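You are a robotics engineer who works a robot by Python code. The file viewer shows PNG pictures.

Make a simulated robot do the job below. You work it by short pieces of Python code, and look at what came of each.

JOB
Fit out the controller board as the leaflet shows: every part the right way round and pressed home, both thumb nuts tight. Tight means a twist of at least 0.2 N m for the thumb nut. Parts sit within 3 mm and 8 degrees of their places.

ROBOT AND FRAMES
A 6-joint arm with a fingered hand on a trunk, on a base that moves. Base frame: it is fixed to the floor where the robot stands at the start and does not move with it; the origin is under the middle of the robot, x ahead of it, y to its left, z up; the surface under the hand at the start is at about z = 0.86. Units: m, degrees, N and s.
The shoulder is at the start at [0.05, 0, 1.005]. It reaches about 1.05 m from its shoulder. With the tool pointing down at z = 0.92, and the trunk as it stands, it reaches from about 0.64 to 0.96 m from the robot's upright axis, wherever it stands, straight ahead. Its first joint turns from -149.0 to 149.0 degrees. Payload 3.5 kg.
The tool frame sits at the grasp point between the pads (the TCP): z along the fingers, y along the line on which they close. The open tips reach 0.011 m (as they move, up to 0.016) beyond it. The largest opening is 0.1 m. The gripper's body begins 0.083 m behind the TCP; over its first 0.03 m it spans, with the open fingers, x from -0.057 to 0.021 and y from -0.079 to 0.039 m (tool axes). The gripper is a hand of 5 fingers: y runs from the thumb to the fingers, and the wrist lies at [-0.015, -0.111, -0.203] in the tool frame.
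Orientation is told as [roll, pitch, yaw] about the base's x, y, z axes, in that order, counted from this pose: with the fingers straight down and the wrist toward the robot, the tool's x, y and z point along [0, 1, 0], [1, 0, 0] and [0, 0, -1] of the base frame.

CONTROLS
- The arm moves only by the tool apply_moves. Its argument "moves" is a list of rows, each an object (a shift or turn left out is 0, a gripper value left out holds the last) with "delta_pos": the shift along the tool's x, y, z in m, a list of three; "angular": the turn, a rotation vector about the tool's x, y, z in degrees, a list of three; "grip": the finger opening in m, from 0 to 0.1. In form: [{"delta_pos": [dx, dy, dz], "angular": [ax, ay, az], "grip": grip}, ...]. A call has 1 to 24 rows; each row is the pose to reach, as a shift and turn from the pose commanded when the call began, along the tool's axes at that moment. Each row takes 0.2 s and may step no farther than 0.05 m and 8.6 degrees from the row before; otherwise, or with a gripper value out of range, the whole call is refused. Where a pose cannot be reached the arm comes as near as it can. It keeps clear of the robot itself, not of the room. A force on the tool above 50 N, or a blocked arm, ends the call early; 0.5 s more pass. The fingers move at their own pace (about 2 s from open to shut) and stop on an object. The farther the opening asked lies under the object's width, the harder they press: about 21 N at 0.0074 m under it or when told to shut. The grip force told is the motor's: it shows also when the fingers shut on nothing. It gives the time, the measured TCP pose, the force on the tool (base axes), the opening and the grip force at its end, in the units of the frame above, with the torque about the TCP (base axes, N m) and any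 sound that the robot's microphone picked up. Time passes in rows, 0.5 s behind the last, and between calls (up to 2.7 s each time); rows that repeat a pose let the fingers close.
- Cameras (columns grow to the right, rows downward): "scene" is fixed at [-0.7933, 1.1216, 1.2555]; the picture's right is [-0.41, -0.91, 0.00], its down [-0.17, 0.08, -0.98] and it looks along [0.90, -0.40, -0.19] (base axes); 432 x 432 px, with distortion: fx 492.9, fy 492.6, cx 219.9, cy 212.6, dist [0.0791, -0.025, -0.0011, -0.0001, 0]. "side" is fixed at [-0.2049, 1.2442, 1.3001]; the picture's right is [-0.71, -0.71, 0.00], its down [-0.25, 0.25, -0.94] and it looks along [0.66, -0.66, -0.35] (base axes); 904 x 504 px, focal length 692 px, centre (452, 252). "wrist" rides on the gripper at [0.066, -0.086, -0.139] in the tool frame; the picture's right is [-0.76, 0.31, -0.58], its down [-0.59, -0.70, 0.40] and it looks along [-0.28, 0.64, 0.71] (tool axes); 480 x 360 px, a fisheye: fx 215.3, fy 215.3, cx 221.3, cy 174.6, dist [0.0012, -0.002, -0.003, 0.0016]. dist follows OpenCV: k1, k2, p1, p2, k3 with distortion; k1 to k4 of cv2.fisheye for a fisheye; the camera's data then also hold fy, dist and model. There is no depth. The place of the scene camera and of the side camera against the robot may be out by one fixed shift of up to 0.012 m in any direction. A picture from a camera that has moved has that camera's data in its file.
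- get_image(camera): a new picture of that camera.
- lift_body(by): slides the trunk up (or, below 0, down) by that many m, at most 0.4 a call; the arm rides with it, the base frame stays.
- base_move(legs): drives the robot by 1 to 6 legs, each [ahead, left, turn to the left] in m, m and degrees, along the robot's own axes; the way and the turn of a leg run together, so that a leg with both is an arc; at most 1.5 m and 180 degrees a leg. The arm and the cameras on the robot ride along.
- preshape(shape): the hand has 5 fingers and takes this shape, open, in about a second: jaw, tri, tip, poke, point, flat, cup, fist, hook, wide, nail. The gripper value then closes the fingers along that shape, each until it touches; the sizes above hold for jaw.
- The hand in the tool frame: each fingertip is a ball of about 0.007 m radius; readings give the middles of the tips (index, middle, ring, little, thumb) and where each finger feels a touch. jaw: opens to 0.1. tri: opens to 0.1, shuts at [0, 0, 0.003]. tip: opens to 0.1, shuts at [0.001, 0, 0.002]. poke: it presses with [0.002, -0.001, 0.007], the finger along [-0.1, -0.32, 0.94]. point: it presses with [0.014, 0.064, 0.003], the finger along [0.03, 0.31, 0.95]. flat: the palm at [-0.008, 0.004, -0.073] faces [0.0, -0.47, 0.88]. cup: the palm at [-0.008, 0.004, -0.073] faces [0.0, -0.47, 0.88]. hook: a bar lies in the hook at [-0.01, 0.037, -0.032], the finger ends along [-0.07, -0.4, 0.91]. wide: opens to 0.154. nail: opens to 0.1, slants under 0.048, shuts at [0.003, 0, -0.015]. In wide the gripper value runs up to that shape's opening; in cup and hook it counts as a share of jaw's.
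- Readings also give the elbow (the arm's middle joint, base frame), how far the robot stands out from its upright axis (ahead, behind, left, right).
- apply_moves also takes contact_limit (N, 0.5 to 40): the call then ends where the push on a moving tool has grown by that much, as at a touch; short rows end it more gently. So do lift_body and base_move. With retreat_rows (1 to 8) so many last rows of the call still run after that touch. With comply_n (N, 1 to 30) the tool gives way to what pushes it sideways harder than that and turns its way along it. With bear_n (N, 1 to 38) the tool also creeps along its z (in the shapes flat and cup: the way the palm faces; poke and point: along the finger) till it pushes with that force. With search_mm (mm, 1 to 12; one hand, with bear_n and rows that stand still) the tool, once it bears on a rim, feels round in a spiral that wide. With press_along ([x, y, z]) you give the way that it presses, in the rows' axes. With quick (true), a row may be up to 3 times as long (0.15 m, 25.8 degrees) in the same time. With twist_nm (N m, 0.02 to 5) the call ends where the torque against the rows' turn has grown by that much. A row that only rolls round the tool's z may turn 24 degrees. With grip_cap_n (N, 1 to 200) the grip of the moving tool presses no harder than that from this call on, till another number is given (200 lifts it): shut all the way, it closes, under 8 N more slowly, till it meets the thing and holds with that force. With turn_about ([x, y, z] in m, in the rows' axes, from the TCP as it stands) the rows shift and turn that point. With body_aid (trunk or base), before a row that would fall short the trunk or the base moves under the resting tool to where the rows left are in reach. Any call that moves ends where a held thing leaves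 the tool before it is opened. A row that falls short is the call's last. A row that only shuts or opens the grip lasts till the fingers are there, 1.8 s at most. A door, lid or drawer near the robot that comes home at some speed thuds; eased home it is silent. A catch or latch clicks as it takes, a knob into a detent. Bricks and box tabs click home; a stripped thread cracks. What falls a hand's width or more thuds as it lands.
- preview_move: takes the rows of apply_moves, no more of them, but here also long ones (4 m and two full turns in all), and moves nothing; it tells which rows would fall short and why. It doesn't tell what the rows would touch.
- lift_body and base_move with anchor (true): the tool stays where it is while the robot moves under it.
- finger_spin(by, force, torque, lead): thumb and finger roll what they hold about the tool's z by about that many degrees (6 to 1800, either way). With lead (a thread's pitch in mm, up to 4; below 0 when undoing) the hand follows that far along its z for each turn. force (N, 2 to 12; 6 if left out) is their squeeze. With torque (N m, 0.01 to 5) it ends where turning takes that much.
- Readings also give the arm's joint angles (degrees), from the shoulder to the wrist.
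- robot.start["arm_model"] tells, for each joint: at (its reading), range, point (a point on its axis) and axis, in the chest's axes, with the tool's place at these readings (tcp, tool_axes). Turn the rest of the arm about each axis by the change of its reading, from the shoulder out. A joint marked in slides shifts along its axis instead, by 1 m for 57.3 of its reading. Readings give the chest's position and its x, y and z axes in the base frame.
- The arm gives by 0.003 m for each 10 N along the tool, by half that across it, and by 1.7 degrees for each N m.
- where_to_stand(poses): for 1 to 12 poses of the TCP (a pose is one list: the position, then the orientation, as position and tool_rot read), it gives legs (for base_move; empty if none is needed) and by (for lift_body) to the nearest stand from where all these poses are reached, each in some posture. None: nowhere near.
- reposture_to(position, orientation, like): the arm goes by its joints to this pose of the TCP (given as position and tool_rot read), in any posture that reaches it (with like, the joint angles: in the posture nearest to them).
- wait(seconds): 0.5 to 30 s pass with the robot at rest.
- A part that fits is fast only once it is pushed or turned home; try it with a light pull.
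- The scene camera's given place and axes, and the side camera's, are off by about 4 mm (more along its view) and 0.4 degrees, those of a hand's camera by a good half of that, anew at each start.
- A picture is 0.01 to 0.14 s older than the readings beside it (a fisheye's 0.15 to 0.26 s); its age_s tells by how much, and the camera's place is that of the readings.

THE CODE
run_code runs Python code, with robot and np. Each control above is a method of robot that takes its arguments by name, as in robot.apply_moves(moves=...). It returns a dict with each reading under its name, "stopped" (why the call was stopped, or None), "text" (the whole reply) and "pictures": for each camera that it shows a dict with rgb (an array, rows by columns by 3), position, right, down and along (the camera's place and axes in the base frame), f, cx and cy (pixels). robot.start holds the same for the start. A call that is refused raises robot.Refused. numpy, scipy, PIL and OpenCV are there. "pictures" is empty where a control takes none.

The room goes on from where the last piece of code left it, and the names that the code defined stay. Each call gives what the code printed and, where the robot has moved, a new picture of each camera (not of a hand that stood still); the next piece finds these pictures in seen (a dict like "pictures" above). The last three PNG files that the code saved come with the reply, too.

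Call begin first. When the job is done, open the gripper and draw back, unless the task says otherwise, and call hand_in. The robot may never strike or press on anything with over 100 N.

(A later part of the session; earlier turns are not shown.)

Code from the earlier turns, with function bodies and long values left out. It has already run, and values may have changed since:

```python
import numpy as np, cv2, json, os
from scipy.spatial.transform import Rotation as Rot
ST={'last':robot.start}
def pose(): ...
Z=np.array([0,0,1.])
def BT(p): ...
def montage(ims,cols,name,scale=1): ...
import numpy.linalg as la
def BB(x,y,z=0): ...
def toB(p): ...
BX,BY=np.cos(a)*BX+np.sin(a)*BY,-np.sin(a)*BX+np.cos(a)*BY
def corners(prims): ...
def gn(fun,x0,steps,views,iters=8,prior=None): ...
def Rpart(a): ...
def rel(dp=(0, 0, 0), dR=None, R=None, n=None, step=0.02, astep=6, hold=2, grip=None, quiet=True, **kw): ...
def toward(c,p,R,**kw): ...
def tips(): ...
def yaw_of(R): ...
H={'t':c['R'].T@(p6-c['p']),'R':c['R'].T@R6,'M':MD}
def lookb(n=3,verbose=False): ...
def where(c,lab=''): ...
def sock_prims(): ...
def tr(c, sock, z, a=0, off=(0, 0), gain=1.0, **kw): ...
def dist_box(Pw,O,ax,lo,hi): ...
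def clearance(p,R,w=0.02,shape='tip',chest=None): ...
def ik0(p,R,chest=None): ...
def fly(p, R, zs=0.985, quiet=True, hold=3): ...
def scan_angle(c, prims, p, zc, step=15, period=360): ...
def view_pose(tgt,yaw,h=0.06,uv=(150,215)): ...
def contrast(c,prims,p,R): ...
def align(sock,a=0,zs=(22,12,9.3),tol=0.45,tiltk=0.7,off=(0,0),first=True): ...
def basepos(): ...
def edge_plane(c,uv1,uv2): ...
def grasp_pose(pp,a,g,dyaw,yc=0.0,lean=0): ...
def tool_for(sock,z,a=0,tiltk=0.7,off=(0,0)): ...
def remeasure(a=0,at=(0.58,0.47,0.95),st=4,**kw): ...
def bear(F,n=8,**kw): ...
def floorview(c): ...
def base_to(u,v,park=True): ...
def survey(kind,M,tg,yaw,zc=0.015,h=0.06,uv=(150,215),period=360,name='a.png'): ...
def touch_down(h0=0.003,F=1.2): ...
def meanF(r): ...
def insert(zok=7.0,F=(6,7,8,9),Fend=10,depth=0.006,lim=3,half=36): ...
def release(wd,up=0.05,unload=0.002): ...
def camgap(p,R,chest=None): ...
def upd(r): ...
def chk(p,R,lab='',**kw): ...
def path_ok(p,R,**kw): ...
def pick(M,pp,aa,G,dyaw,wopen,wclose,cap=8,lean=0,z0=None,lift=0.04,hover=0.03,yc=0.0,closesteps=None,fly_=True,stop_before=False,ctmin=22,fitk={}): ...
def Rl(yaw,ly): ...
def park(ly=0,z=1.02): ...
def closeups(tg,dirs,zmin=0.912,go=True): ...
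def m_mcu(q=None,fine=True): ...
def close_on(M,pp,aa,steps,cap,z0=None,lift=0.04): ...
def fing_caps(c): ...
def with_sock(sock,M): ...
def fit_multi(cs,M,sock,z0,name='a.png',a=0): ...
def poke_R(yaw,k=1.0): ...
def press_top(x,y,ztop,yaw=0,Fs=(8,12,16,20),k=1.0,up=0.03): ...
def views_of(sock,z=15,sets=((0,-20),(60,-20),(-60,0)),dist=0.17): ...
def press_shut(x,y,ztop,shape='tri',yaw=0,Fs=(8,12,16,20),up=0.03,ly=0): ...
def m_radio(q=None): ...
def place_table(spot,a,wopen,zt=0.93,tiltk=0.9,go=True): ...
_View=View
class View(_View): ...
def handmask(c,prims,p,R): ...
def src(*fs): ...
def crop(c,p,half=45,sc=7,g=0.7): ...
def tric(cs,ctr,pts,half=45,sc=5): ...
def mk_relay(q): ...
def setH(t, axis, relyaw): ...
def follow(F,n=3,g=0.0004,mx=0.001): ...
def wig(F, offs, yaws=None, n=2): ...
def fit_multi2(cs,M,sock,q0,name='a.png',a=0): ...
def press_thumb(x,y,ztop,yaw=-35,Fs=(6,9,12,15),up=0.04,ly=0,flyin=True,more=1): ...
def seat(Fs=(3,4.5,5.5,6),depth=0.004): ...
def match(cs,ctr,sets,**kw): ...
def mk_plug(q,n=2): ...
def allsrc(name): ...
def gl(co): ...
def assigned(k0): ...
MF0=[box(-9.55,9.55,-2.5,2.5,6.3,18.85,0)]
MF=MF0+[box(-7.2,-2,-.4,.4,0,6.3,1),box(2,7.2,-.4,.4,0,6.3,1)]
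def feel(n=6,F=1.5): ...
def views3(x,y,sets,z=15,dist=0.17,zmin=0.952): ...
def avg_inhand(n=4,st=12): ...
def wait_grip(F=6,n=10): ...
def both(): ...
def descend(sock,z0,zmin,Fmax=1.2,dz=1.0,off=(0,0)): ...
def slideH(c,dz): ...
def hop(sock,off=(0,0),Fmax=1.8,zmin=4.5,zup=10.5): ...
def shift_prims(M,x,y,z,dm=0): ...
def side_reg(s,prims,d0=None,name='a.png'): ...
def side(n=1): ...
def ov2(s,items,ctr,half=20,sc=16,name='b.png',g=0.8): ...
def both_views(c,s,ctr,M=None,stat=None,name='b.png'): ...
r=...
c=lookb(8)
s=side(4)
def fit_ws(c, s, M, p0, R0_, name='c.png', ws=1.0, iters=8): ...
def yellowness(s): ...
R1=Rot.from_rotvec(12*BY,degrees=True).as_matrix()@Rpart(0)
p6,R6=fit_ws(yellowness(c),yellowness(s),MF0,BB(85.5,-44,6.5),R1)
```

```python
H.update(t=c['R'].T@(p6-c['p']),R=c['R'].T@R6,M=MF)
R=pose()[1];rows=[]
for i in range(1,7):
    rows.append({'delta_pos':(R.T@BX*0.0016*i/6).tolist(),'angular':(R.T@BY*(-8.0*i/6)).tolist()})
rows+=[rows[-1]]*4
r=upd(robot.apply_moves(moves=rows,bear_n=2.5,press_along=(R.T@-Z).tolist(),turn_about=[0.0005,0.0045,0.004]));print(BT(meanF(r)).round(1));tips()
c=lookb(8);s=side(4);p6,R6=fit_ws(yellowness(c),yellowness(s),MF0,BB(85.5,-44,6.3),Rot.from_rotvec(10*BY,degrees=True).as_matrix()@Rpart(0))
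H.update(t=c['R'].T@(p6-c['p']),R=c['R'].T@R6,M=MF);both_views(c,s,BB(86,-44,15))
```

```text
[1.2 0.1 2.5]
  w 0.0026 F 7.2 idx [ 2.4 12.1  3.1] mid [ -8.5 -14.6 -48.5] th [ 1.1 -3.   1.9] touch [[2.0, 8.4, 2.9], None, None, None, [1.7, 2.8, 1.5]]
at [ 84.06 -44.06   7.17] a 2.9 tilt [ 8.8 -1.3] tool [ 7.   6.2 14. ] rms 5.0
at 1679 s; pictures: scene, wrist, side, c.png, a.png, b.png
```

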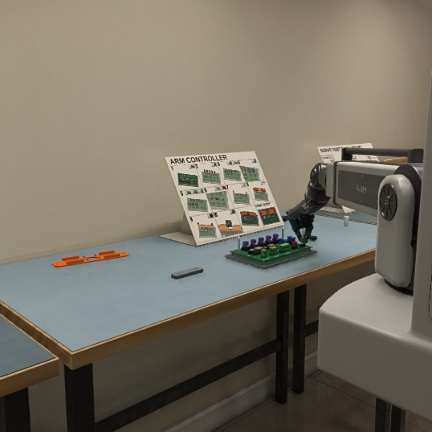

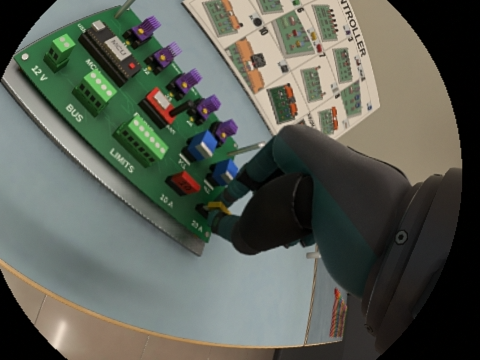

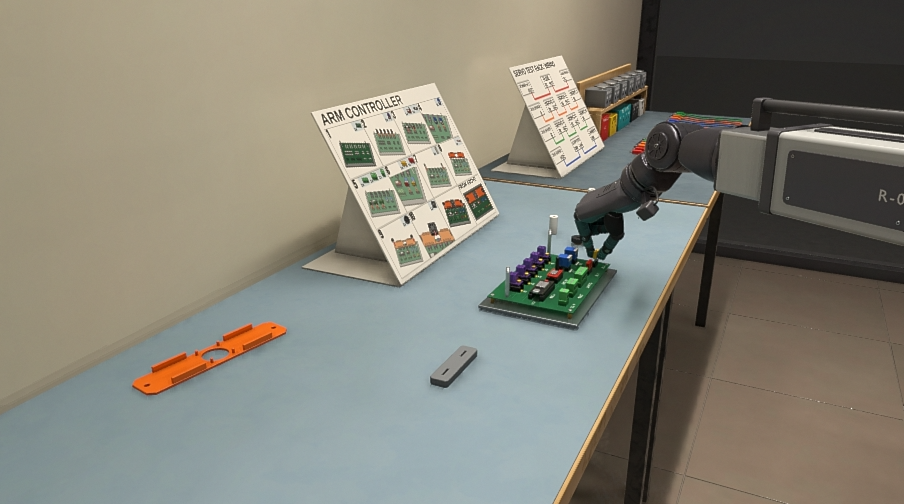

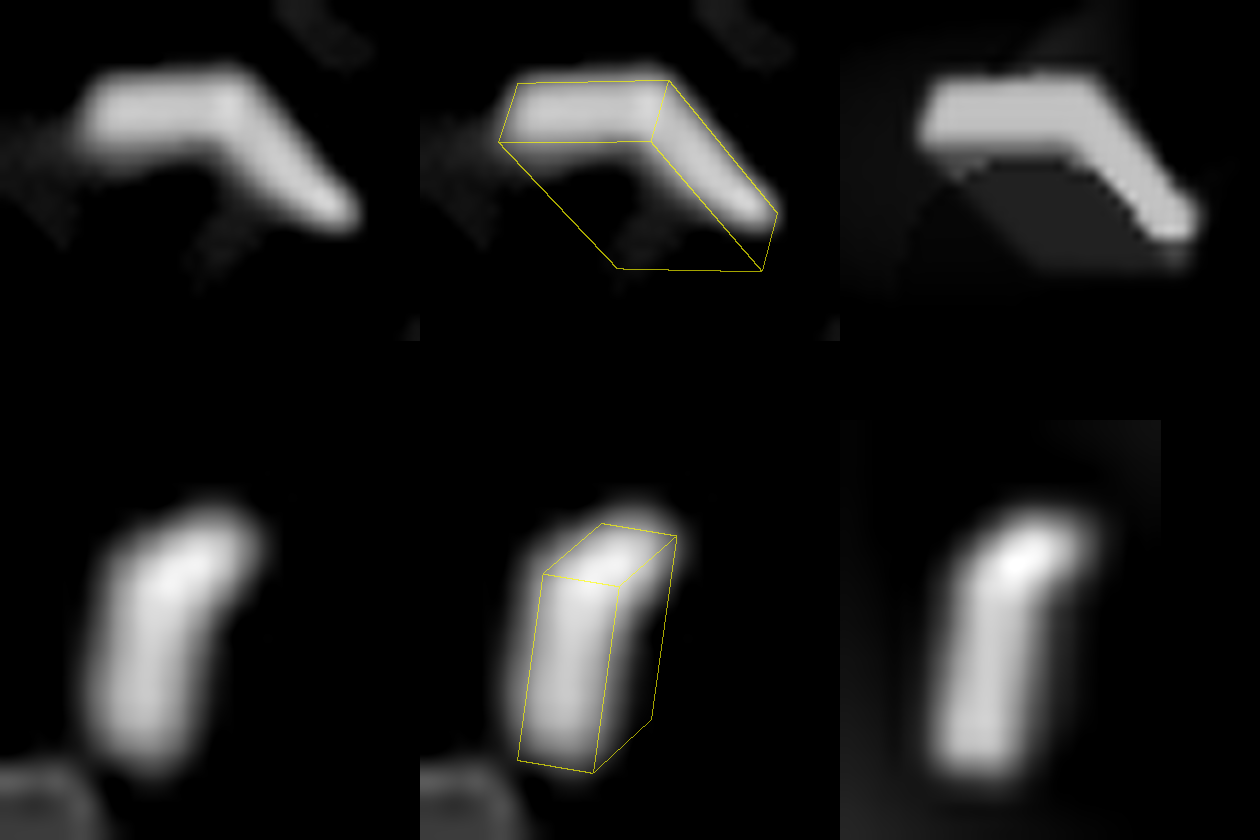

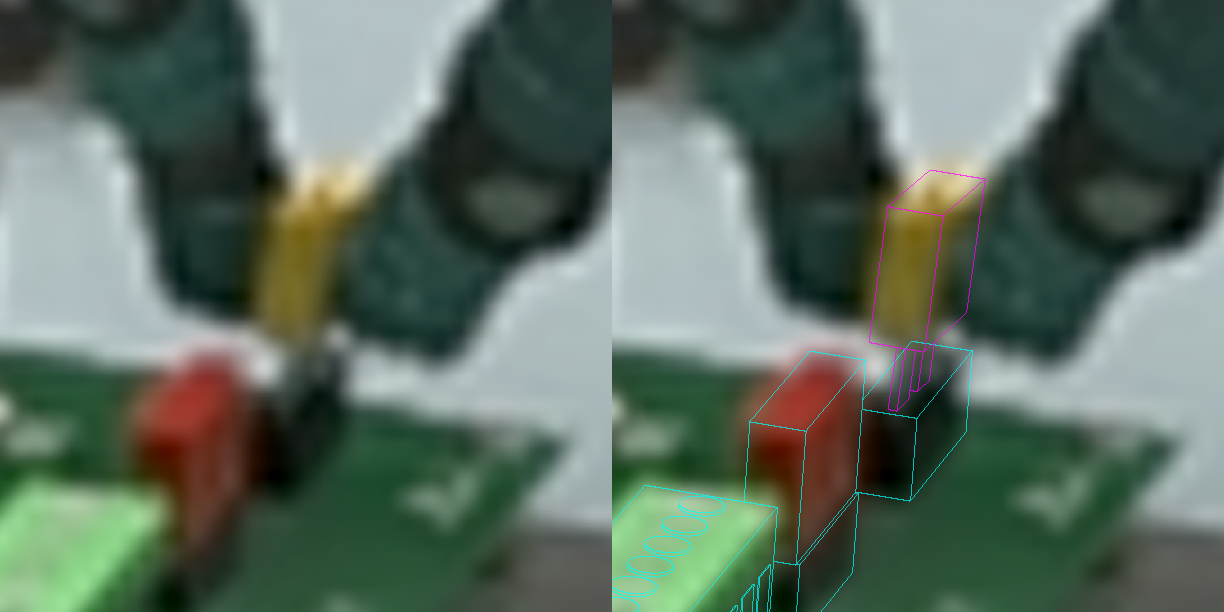

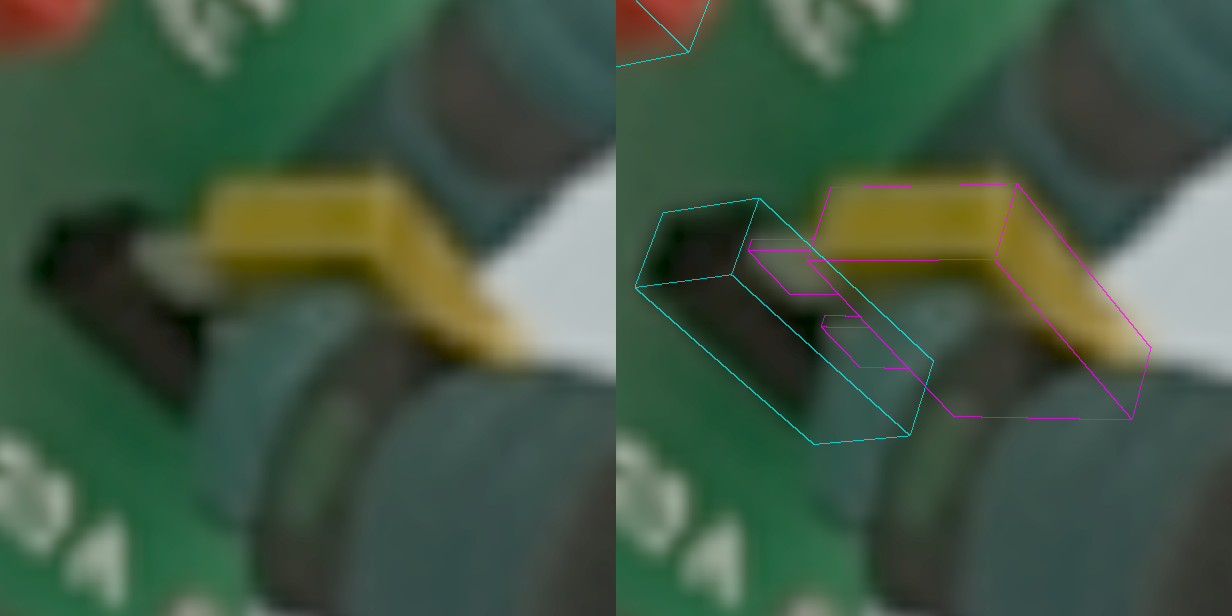

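```python
def meas2(show=False):
    c=lookb(6);s=side(3);p6,R6=fit_ws(yellowness(c),yellowness(s),MF0,c['p']+c['R']@H['t'],c['R']@H['R'])
    H.update(t=c['R'].T@(p6-c['p']),R=c['R'].T@R6,M=MF)
    if show: both_views(c,s,BB(86,-44,15))
    return c,toB(p6)
rel([0,0,0.002],step=0.001,hold=3);c,q=meas2()
pt,Rt=tool_for('20A',9.0,0,0.9);chk(pt,Rt,shape='tip',w=0)
toward(c,pt,Rt,step=0.001,hold=4);c,q=meas2()
for k in range(3):
    if la.norm(q[:2]-[86,-44])<0.45: break
    tr(c,'20A',8.7,gain=0.8,hold=4);c,q=meas2()
c,q=meas2(True);tips();print(BT(meanF(ST['last'])).round(1))
```

```text
at [ 84.41 -43.07   8.21] a 3.9 tilt [10.8 -7.9] tool [ 7.4  7.7 14.8] rms 4.7
 tcp [0.455 0.193 0.907] yaw -8 q [ 30.  88.   0.   3. -11. -48. -29.] margin 35 {'leaf': 0.232, 'wall': 0.445, 'stud': 0.0452} camgap 0.11
at [ 86.45 -43.33   7.43] a -2.2 tilt [ 3.6 -0.6] tool [ 7.4  8.2 15.9] rms 4.9
at [ 85.31 -45.97   9.88] a -0.3 tilt [2.4 4.5] tool [ 7.6  6.  14.6] rms 5.0
at [ 85.39 -43.72   8.89] a -1.2 tilt [2.7 1.9] tool [ 7.9  6.4 14. ] rms 5.0
at [ 85.48 -43.78   8.79] a -1.2 tilt [3.2 2.5] tool [ 7.9  6.3 14.2] rms 5.0
at [ 84.62 -44.28   9.32] a -1.4 tilt [3.2 2.9] tool [ 8.3  5.6 13.4] rms 5.0
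  w 0.0028 F 3.2 idx [ 0.7 11.7  2.6] mid [ -8.3 -14.4 -43.1] th [ 1.2 -4.7  2.7] touch [[0.5, 6.9, 2.8], None, None, None, [-0.6, 2.6, 0.8]]
[-0.   0.2  0.2]
at 1685 s; pictures: scene, wrist, side, c.png, a.png, b.png
```

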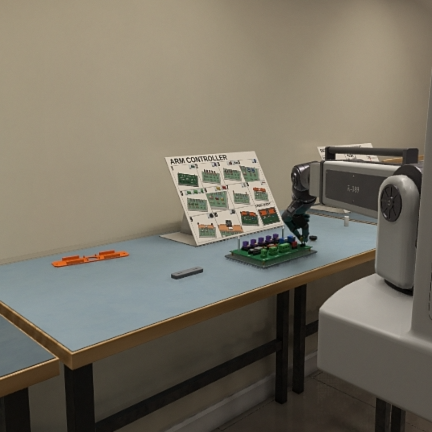

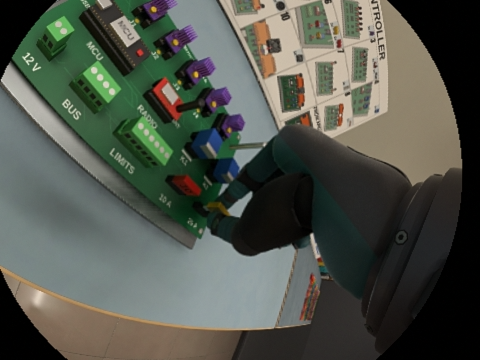

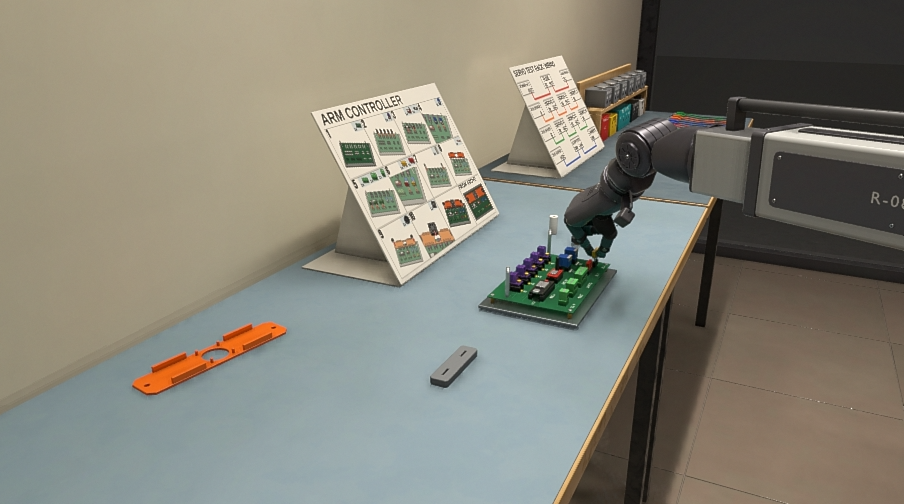

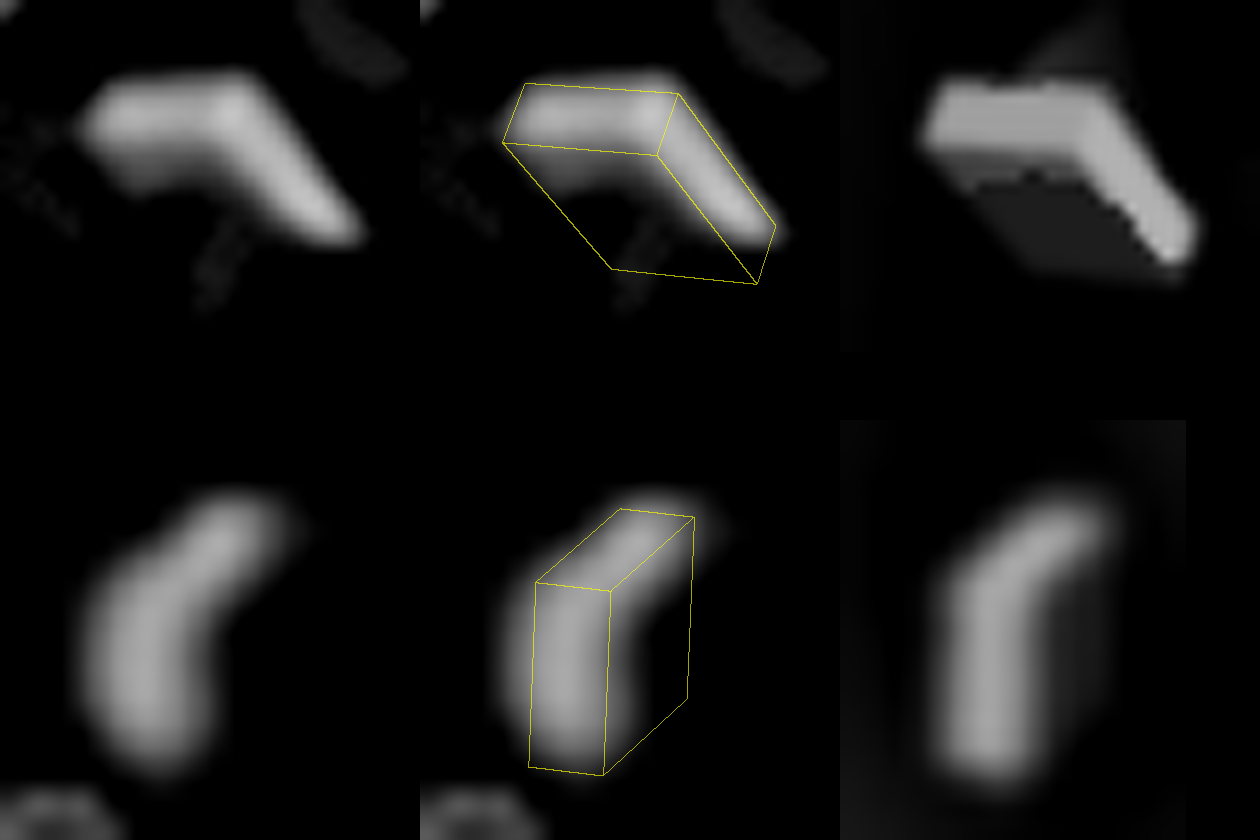

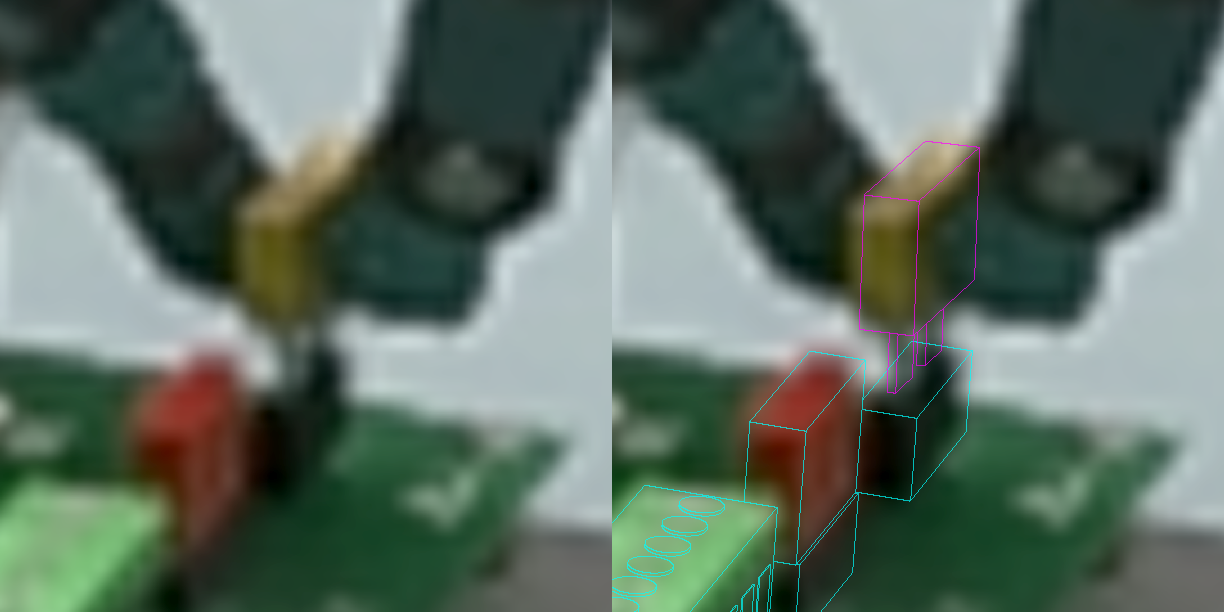

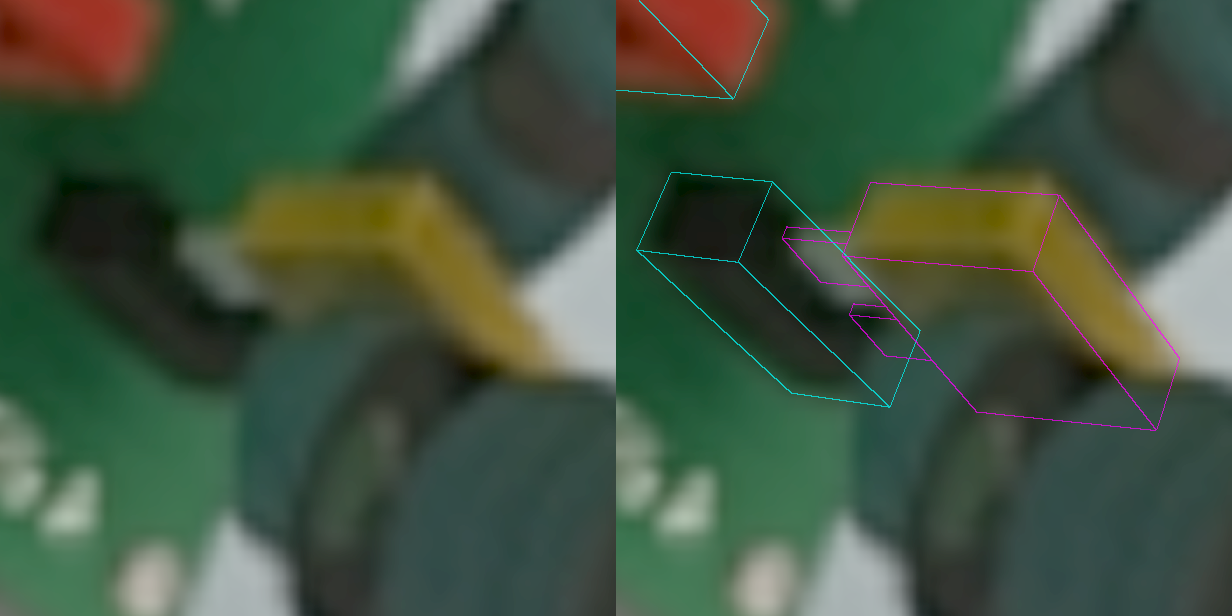

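```python
p=c['p']+c['R']@H['t'];H['t']=c['R'].T@(p+BX*0.0013+BY*0.0001-c['p']);where(c)
for k in range(6):
    q=toB(c['p']+c['R']@H['t']);e=np.array([86,-44])-q[:2]
    r=rel(BB(e[0]*0.4,e[1]*0.4,-0.9)-BB(0,0,0),hold=4);c=lookb();where(c,'%s'%BT(meanF(r)).round(1))
    if meanF(r)[2]>1.3: break
c=lookb(8);s=side(4);both_views(c,s,BB(86,-44,15));tips()
```

```text
part at [ 85.92 -44.18   9.32] a -1.4 tilt [3.2 2.9]
[0.5 0.3 0.5] part at [ 86.37 -44.07   8.74] a -1.4 tilt [3.2 2.9]
[ 0.6 -0.2  1.3] part at [ 86.02 -43.89   7.91] a -1.4 tilt [3.2 2.8]
  w 0.0028 F 3.2 idx [ 0.7 11.7  2.6] mid [ -8.3 -14.4 -43.1] th [ 0.7 -4.5  2.1] touch [[0.9, 6.1, 2.4], None, None, None, [1.4, 1.7, 2.0]]
at 1687 s; pictures: scene, wrist, side, a.png, b.png
```

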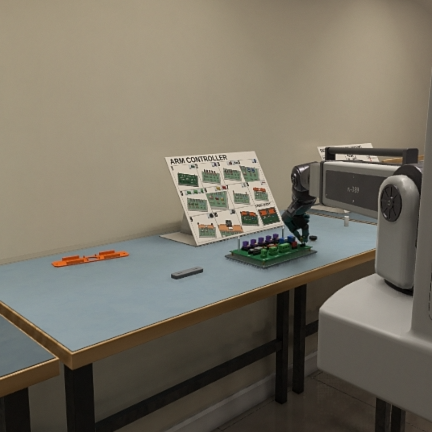

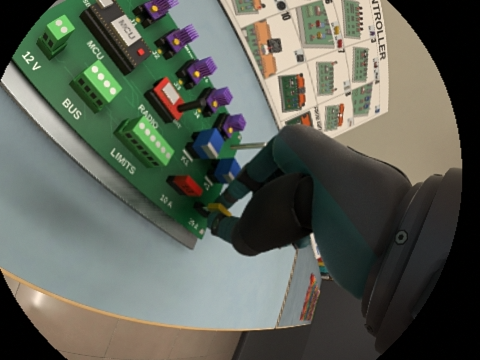

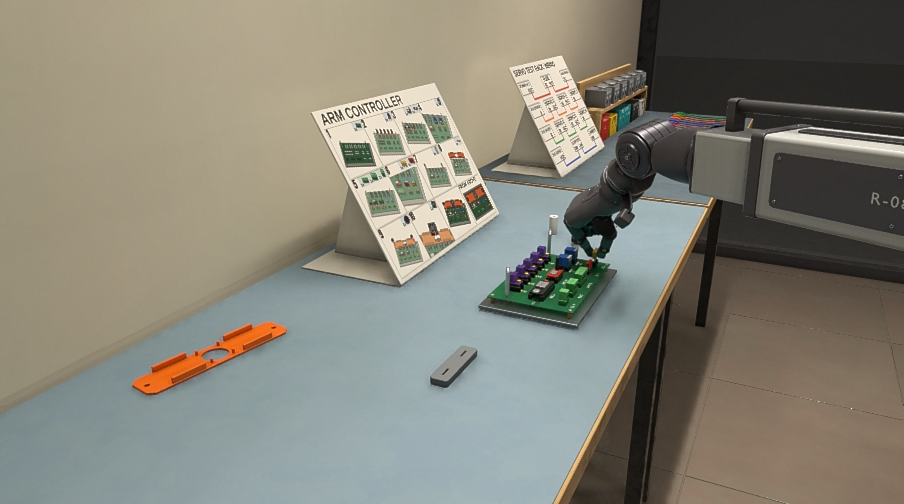

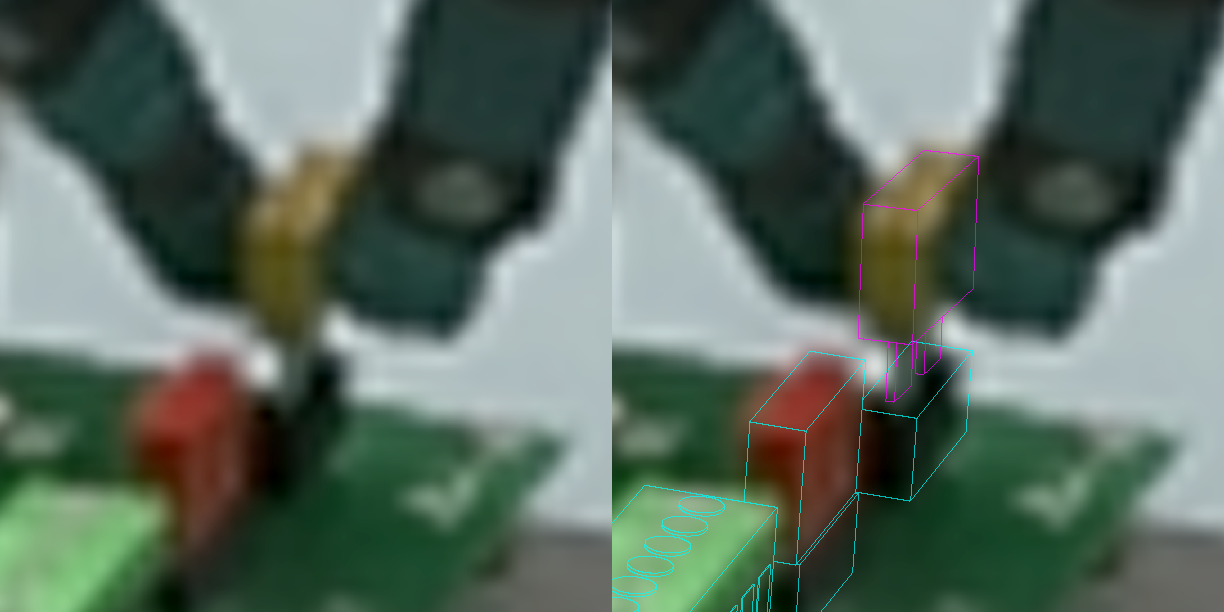

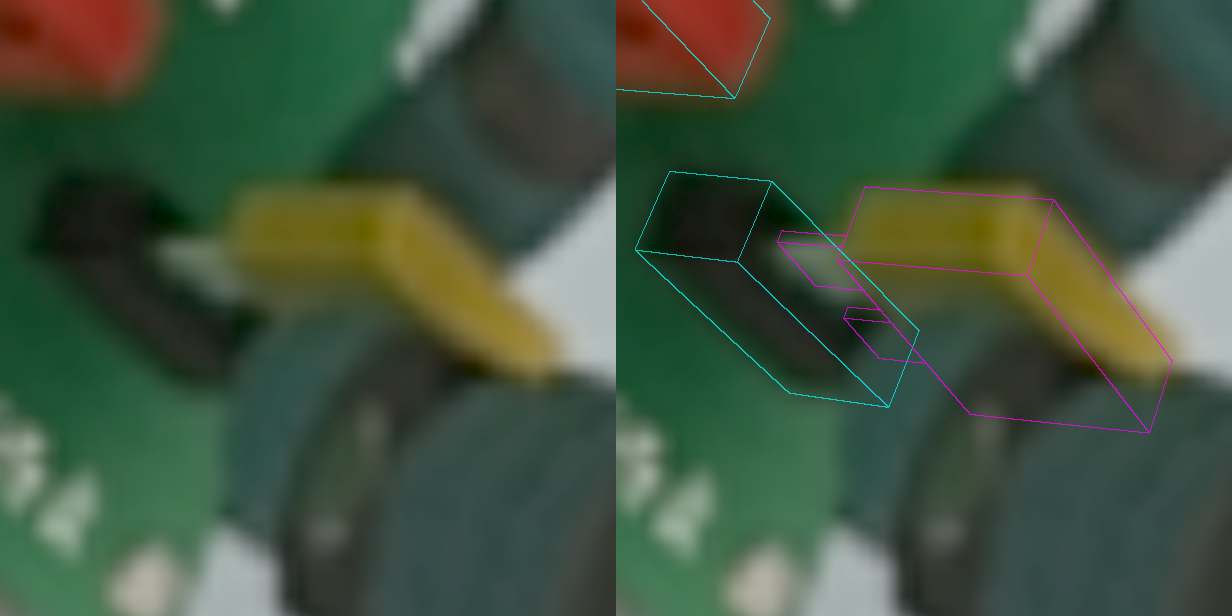

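```python
for o in[(-0.7,0.3),(-0.6,0.1)]:
    r=wig(1.3,[o],n=7);c=lookb();q=where(c,str(o));print('   ',BT(meanF(r)).round(1))
    if q[2]<6.8: break
c,q=meas2(True);tips()
```

```text
(-0.7, 0.3) part at [ 85.39 -43.82   7.41] a -1.4 tilt [3.2 2.8]
    [ 0.7 -0.2  1.2]
(-0.6, 0.1) part at [ 84.84 -43.18   7.37] a -1.4 tilt [3.2 2.9]
    [ 0.3 -0.3  1.5]
at [ 86.75 -43.6    6.89] a 4.2 tilt [-1.7  7.1] tool [ 5.7  5.8 15.3] rms 5.6
  w 0.0028 F 3.3 idx [ 0.7 11.7  2.6] mid [ -8.3 -14.4 -43.1] th [ 0.7 -4.5  2.1] touch [[0.0, 7.1, 3.0], None, None, None, [1.3, 2.1, 1.9]]
at 1690 s; pictures: scene, wrist, side, c.png, a.png, b.png
```

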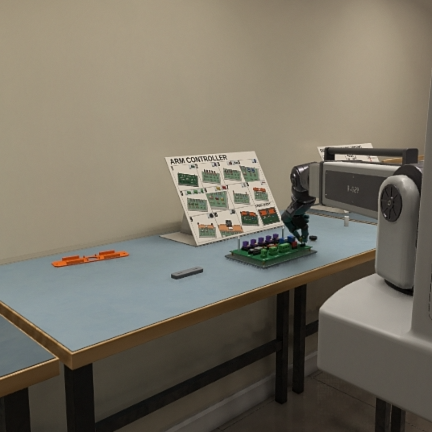

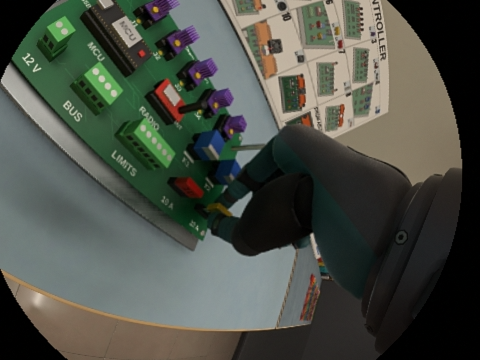

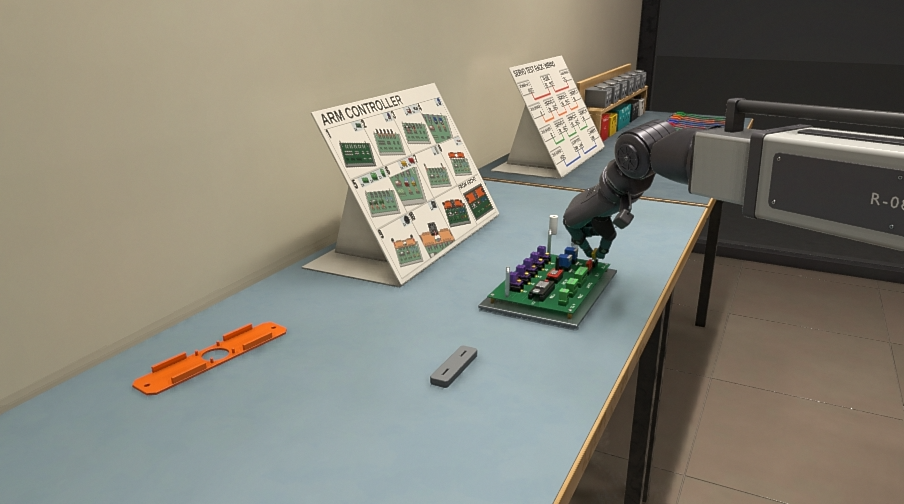

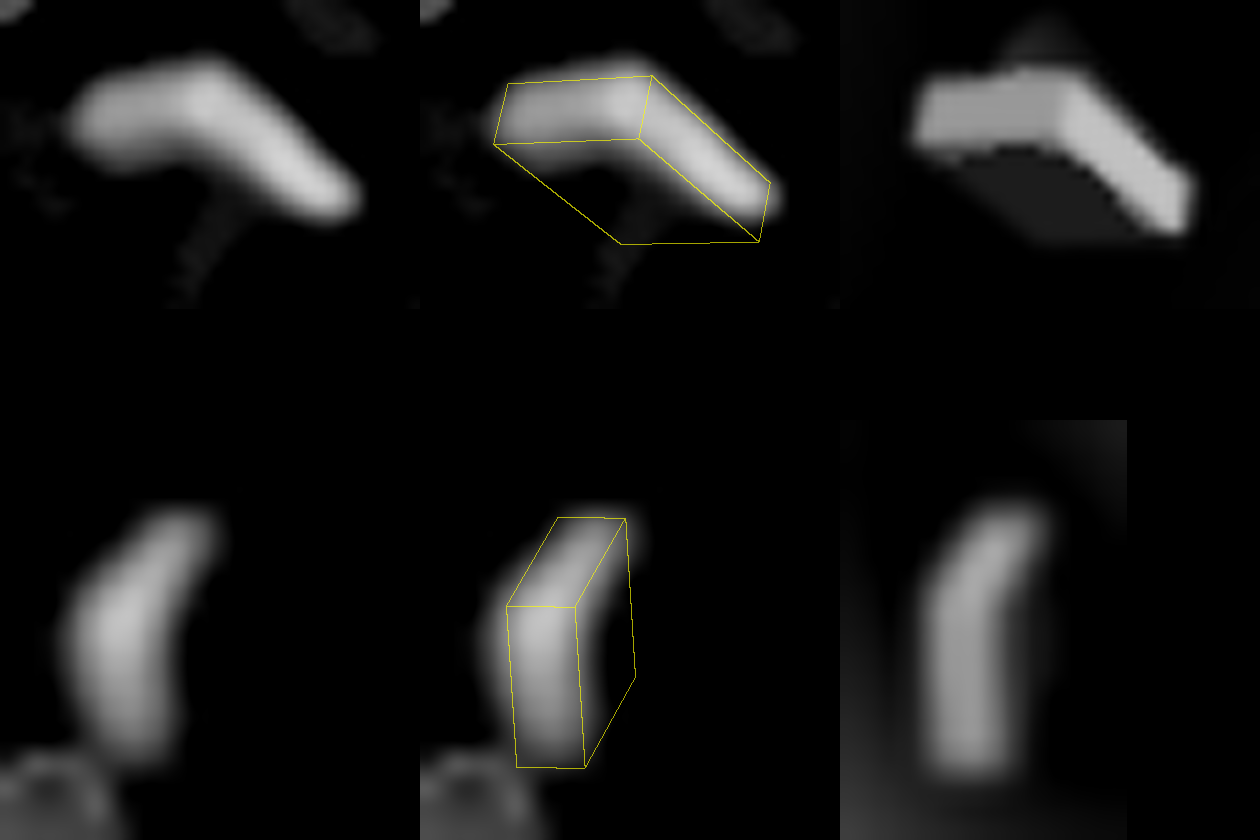

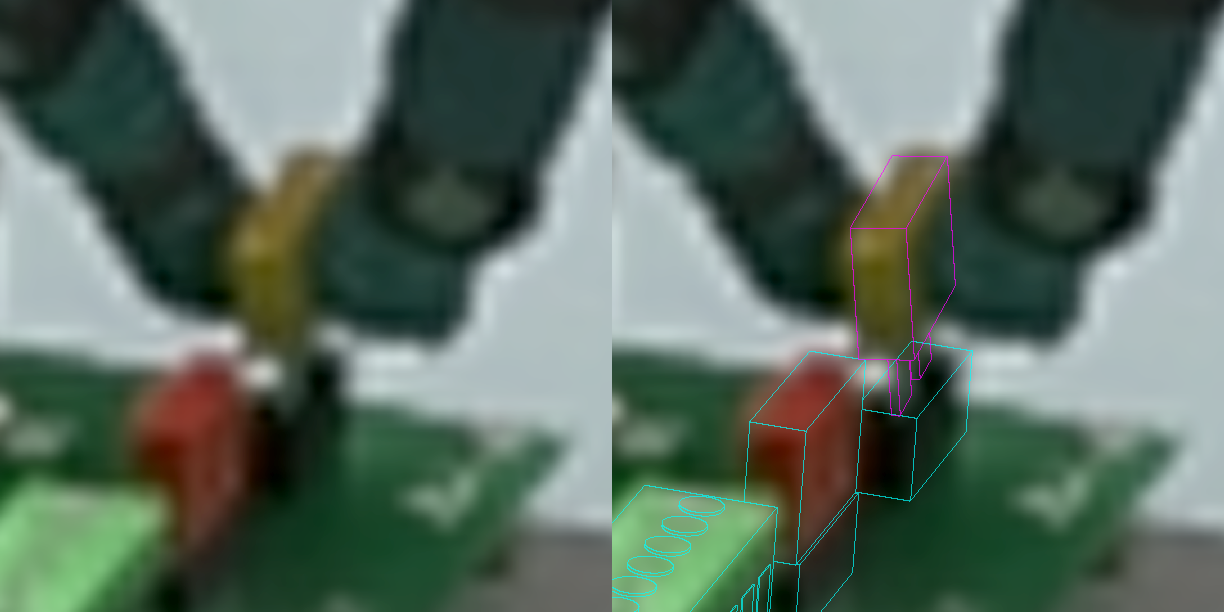

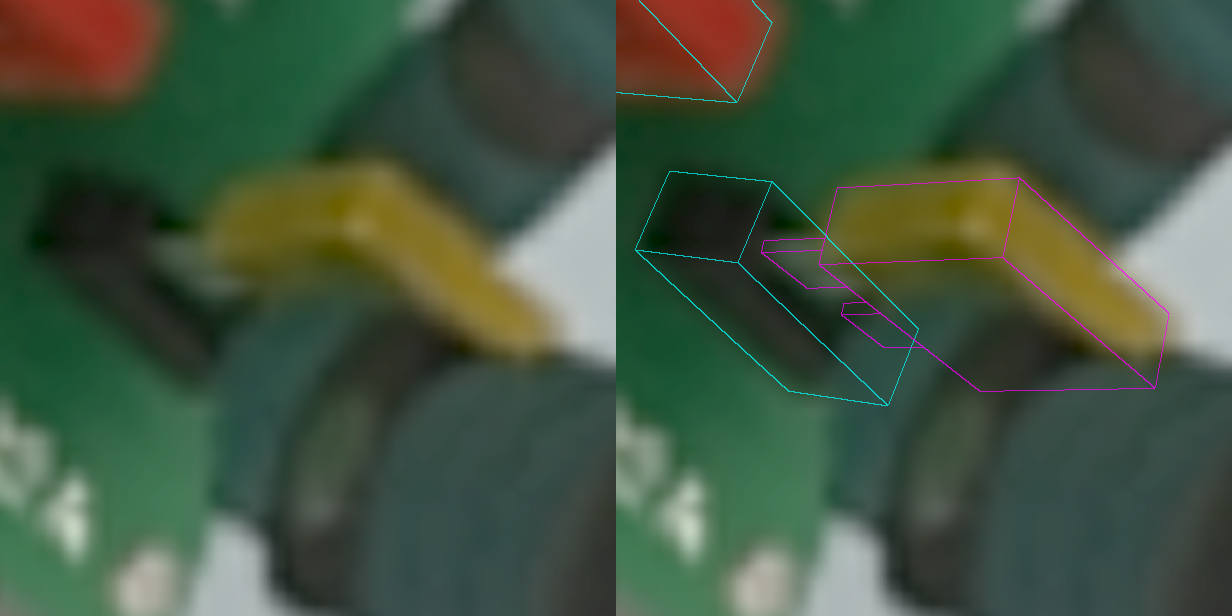

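```python
r=meas2(True)
print(r if not isinstance(r,dict) else r.keys())
print(robot.wait(seconds=0.5)['text'])
```

```text
at [ 89.59 -42.42   5.42] a 3.3 tilt [-5.2  6.3] tool [ 4.   7.5 17.8] rms 5.5
({'position': array([0.2721, 0.4389, 0.9989]), 'right': array([ 0.4509, -0.3089,  0.8374]), 'down': array([-0.5656, -0.8247,  0.0003]), 'along': array([ 0.6905, -0.4738, -0.5466]), 'f': 215.3, 'cx': 221.3, 'cy': 174.6, 'fy': 215.3, 'dist': array([ 0.0012, -0.002 , -0.003 ,  0.0016]), 'model': 'fisheye', 'age_s': 0.201, 'rgb': array([[[0, 1, 0],
        [0, 0, 0],
        [0, 0, 0],
        ...,
        [0, 0, 0],
        [0, 0, 0],
        [1, 0, 0]],

       [[0, 0, 0],
        [1, 1, 0],
        [0, 0, 0],
        ...,
        [0, 0, 0],
        [0, 0, 0],
        [1, 0, 0]],

       [[0, 0, 0],
        [0, 0, 0],
        [0, 0, 0],
        ...,
        [0, 0, 0],
        [0, 1, 0],
        [1, 1, 1]],

       ...,

       [[0, 0, 0],
        [0, 0, 0],
        [0, 0, 0],
        ...,
        [1, 0, 0],
        [0, 0, 0],
        [0, 0, 0]],

       [[0, 0, 0],
        [0, 0, 0],
        [0, 0, 0],
        ...,
        [0, 0, 0],
        [0, 0, 0],
        [0, 0, 0]],

       [[0, 0, 0],
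        [0, 0, 0],
        [0, 0, 0],
        ...,
        [0, 0, 0],
        [0, 0, 1],
        [0, 0, 0]]], shape=(360, 480, 3), dtype=uint8), 'tp': array([0.3714, 0.331 , 0.9045]), 'tR': array([[-0.2081,  0.9781,  0.0058],
       [ 0.855 ,  0.1848, -0.4845],
       [-0.475 , -0.0958, -0.8748]]), 'rd': {'stopped': None, 'time_s': 1689.9, 'position': [0.3714, 0.331, 0.9045], 'tool_rot': [-28.5, 5.5, 10.7], 'wrist_force': [0.7, -0.2, 2.0], 'mean force': [0.35, -0.15, 1.46], 'ft_torque': [-0.02, -0.02, -0.04], 'width': 0.0028, 'grasp_force': 3.3, 'shape': 'tip', 'fingertips': [[0.0007, 0.0117, 0.0026], [-0.0083, -0.0144, -0.0431], [-0.0229, -0.018, -0.0502], [-0.0328, -0.0164, -0.0575], [0.0007, -0.0045, 0.0021]], 'touch': [[0.0, 0.0071, 0.003], None, None, None, [0.0013, 0.0021, 0.0019]], 'joint angles': [29.5, 87.2, 0.0, 3.7, -11.4, -47.6, -29.1], 'elbow': [0.1678, 0.4179, 1.1056], "joints allow a turn about the tool's z of": [160.0, -130.0], 'trunk travel left (down, up)': [-0.621, 0.089], 'robot x, y, heading': [-0.3137, 0.4922, 17.5], 'stands out': [0.657, 0.343, 0.31, 0.394], 'chest position': [-0.3146, 0.4947, 1.1257], 'chest axes': [[0.9541, 0.2996, 0.0009], [-0.2996, 0.9541, 0.0], [-0.0008, -0.0002, 1.0]]}, 'raw': {'position': array([0.2723, 0.4387, 1.001 ]), 'right': array([ 0.4545, -0.3096,  0.8352]), 'down': array([-0.563 , -0.8264,  0.0001]), 'along': array([ 0.6902, -0.4703, -0.5499])}, 'p': array([0.371 , 0.3302, 0.9039]), 'R': array([[-0.2071,  0.9783,  0.0045],
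       [ 0.8549,  0.1832, -0.4853],
       [-0.4756, -0.0967, -0.8743]])}, array([ 89.5855, -42.4202,   5.4151]))
time_s: 1690.4
position: [0.3714, 0.331, 0.9045]
tool_rot: [-28.5, 5.5, 10.7]
wrist_force: [0.6, -0.6, 2.5]
mean force: [0.64, -0.44, 1.66]
ft_torque: [-0.02, 0.02, 0.0]
width: 0.0028
grasp_force: 3.6
shape: tip
fingertips: [[0.0007, 0.0117, 0.0026], [-0.0083, -0.0144, -0.0431], [-0.0229, -0.018, -0.0502], [-0.0328, -0.0164, -0.0575], [0.0007, -0.0045, 0.0021]]
touch: [[0.0012, 0.0068, 0.0029], -, -, -, [0.0014, 0.0015, 0.0015]]
joint angles: [29.5, 87.2, 0.0, 3.7, -11.4, -47.6, -29.1]
elbow: [0.1678, 0.4179, 1.1056]
trunk travel left (down, up): [-0.621, 0.089]
robot x, y, heading: [-0.3137, 0.4922, 17.5]
stands out: [0.657, 0.343, 0.31, 0.394]
chest position: [-0.3146, 0.4947, 1.1257]
chest axes: [[0.9541, 0.2996, 0.0009], [-0.2996, 0.9541, 0.0], [-0.0008, -0.0002, 1.0]]
at 1690 s; pictures: scene, wrist, side, c.png, a.png, b.png
```

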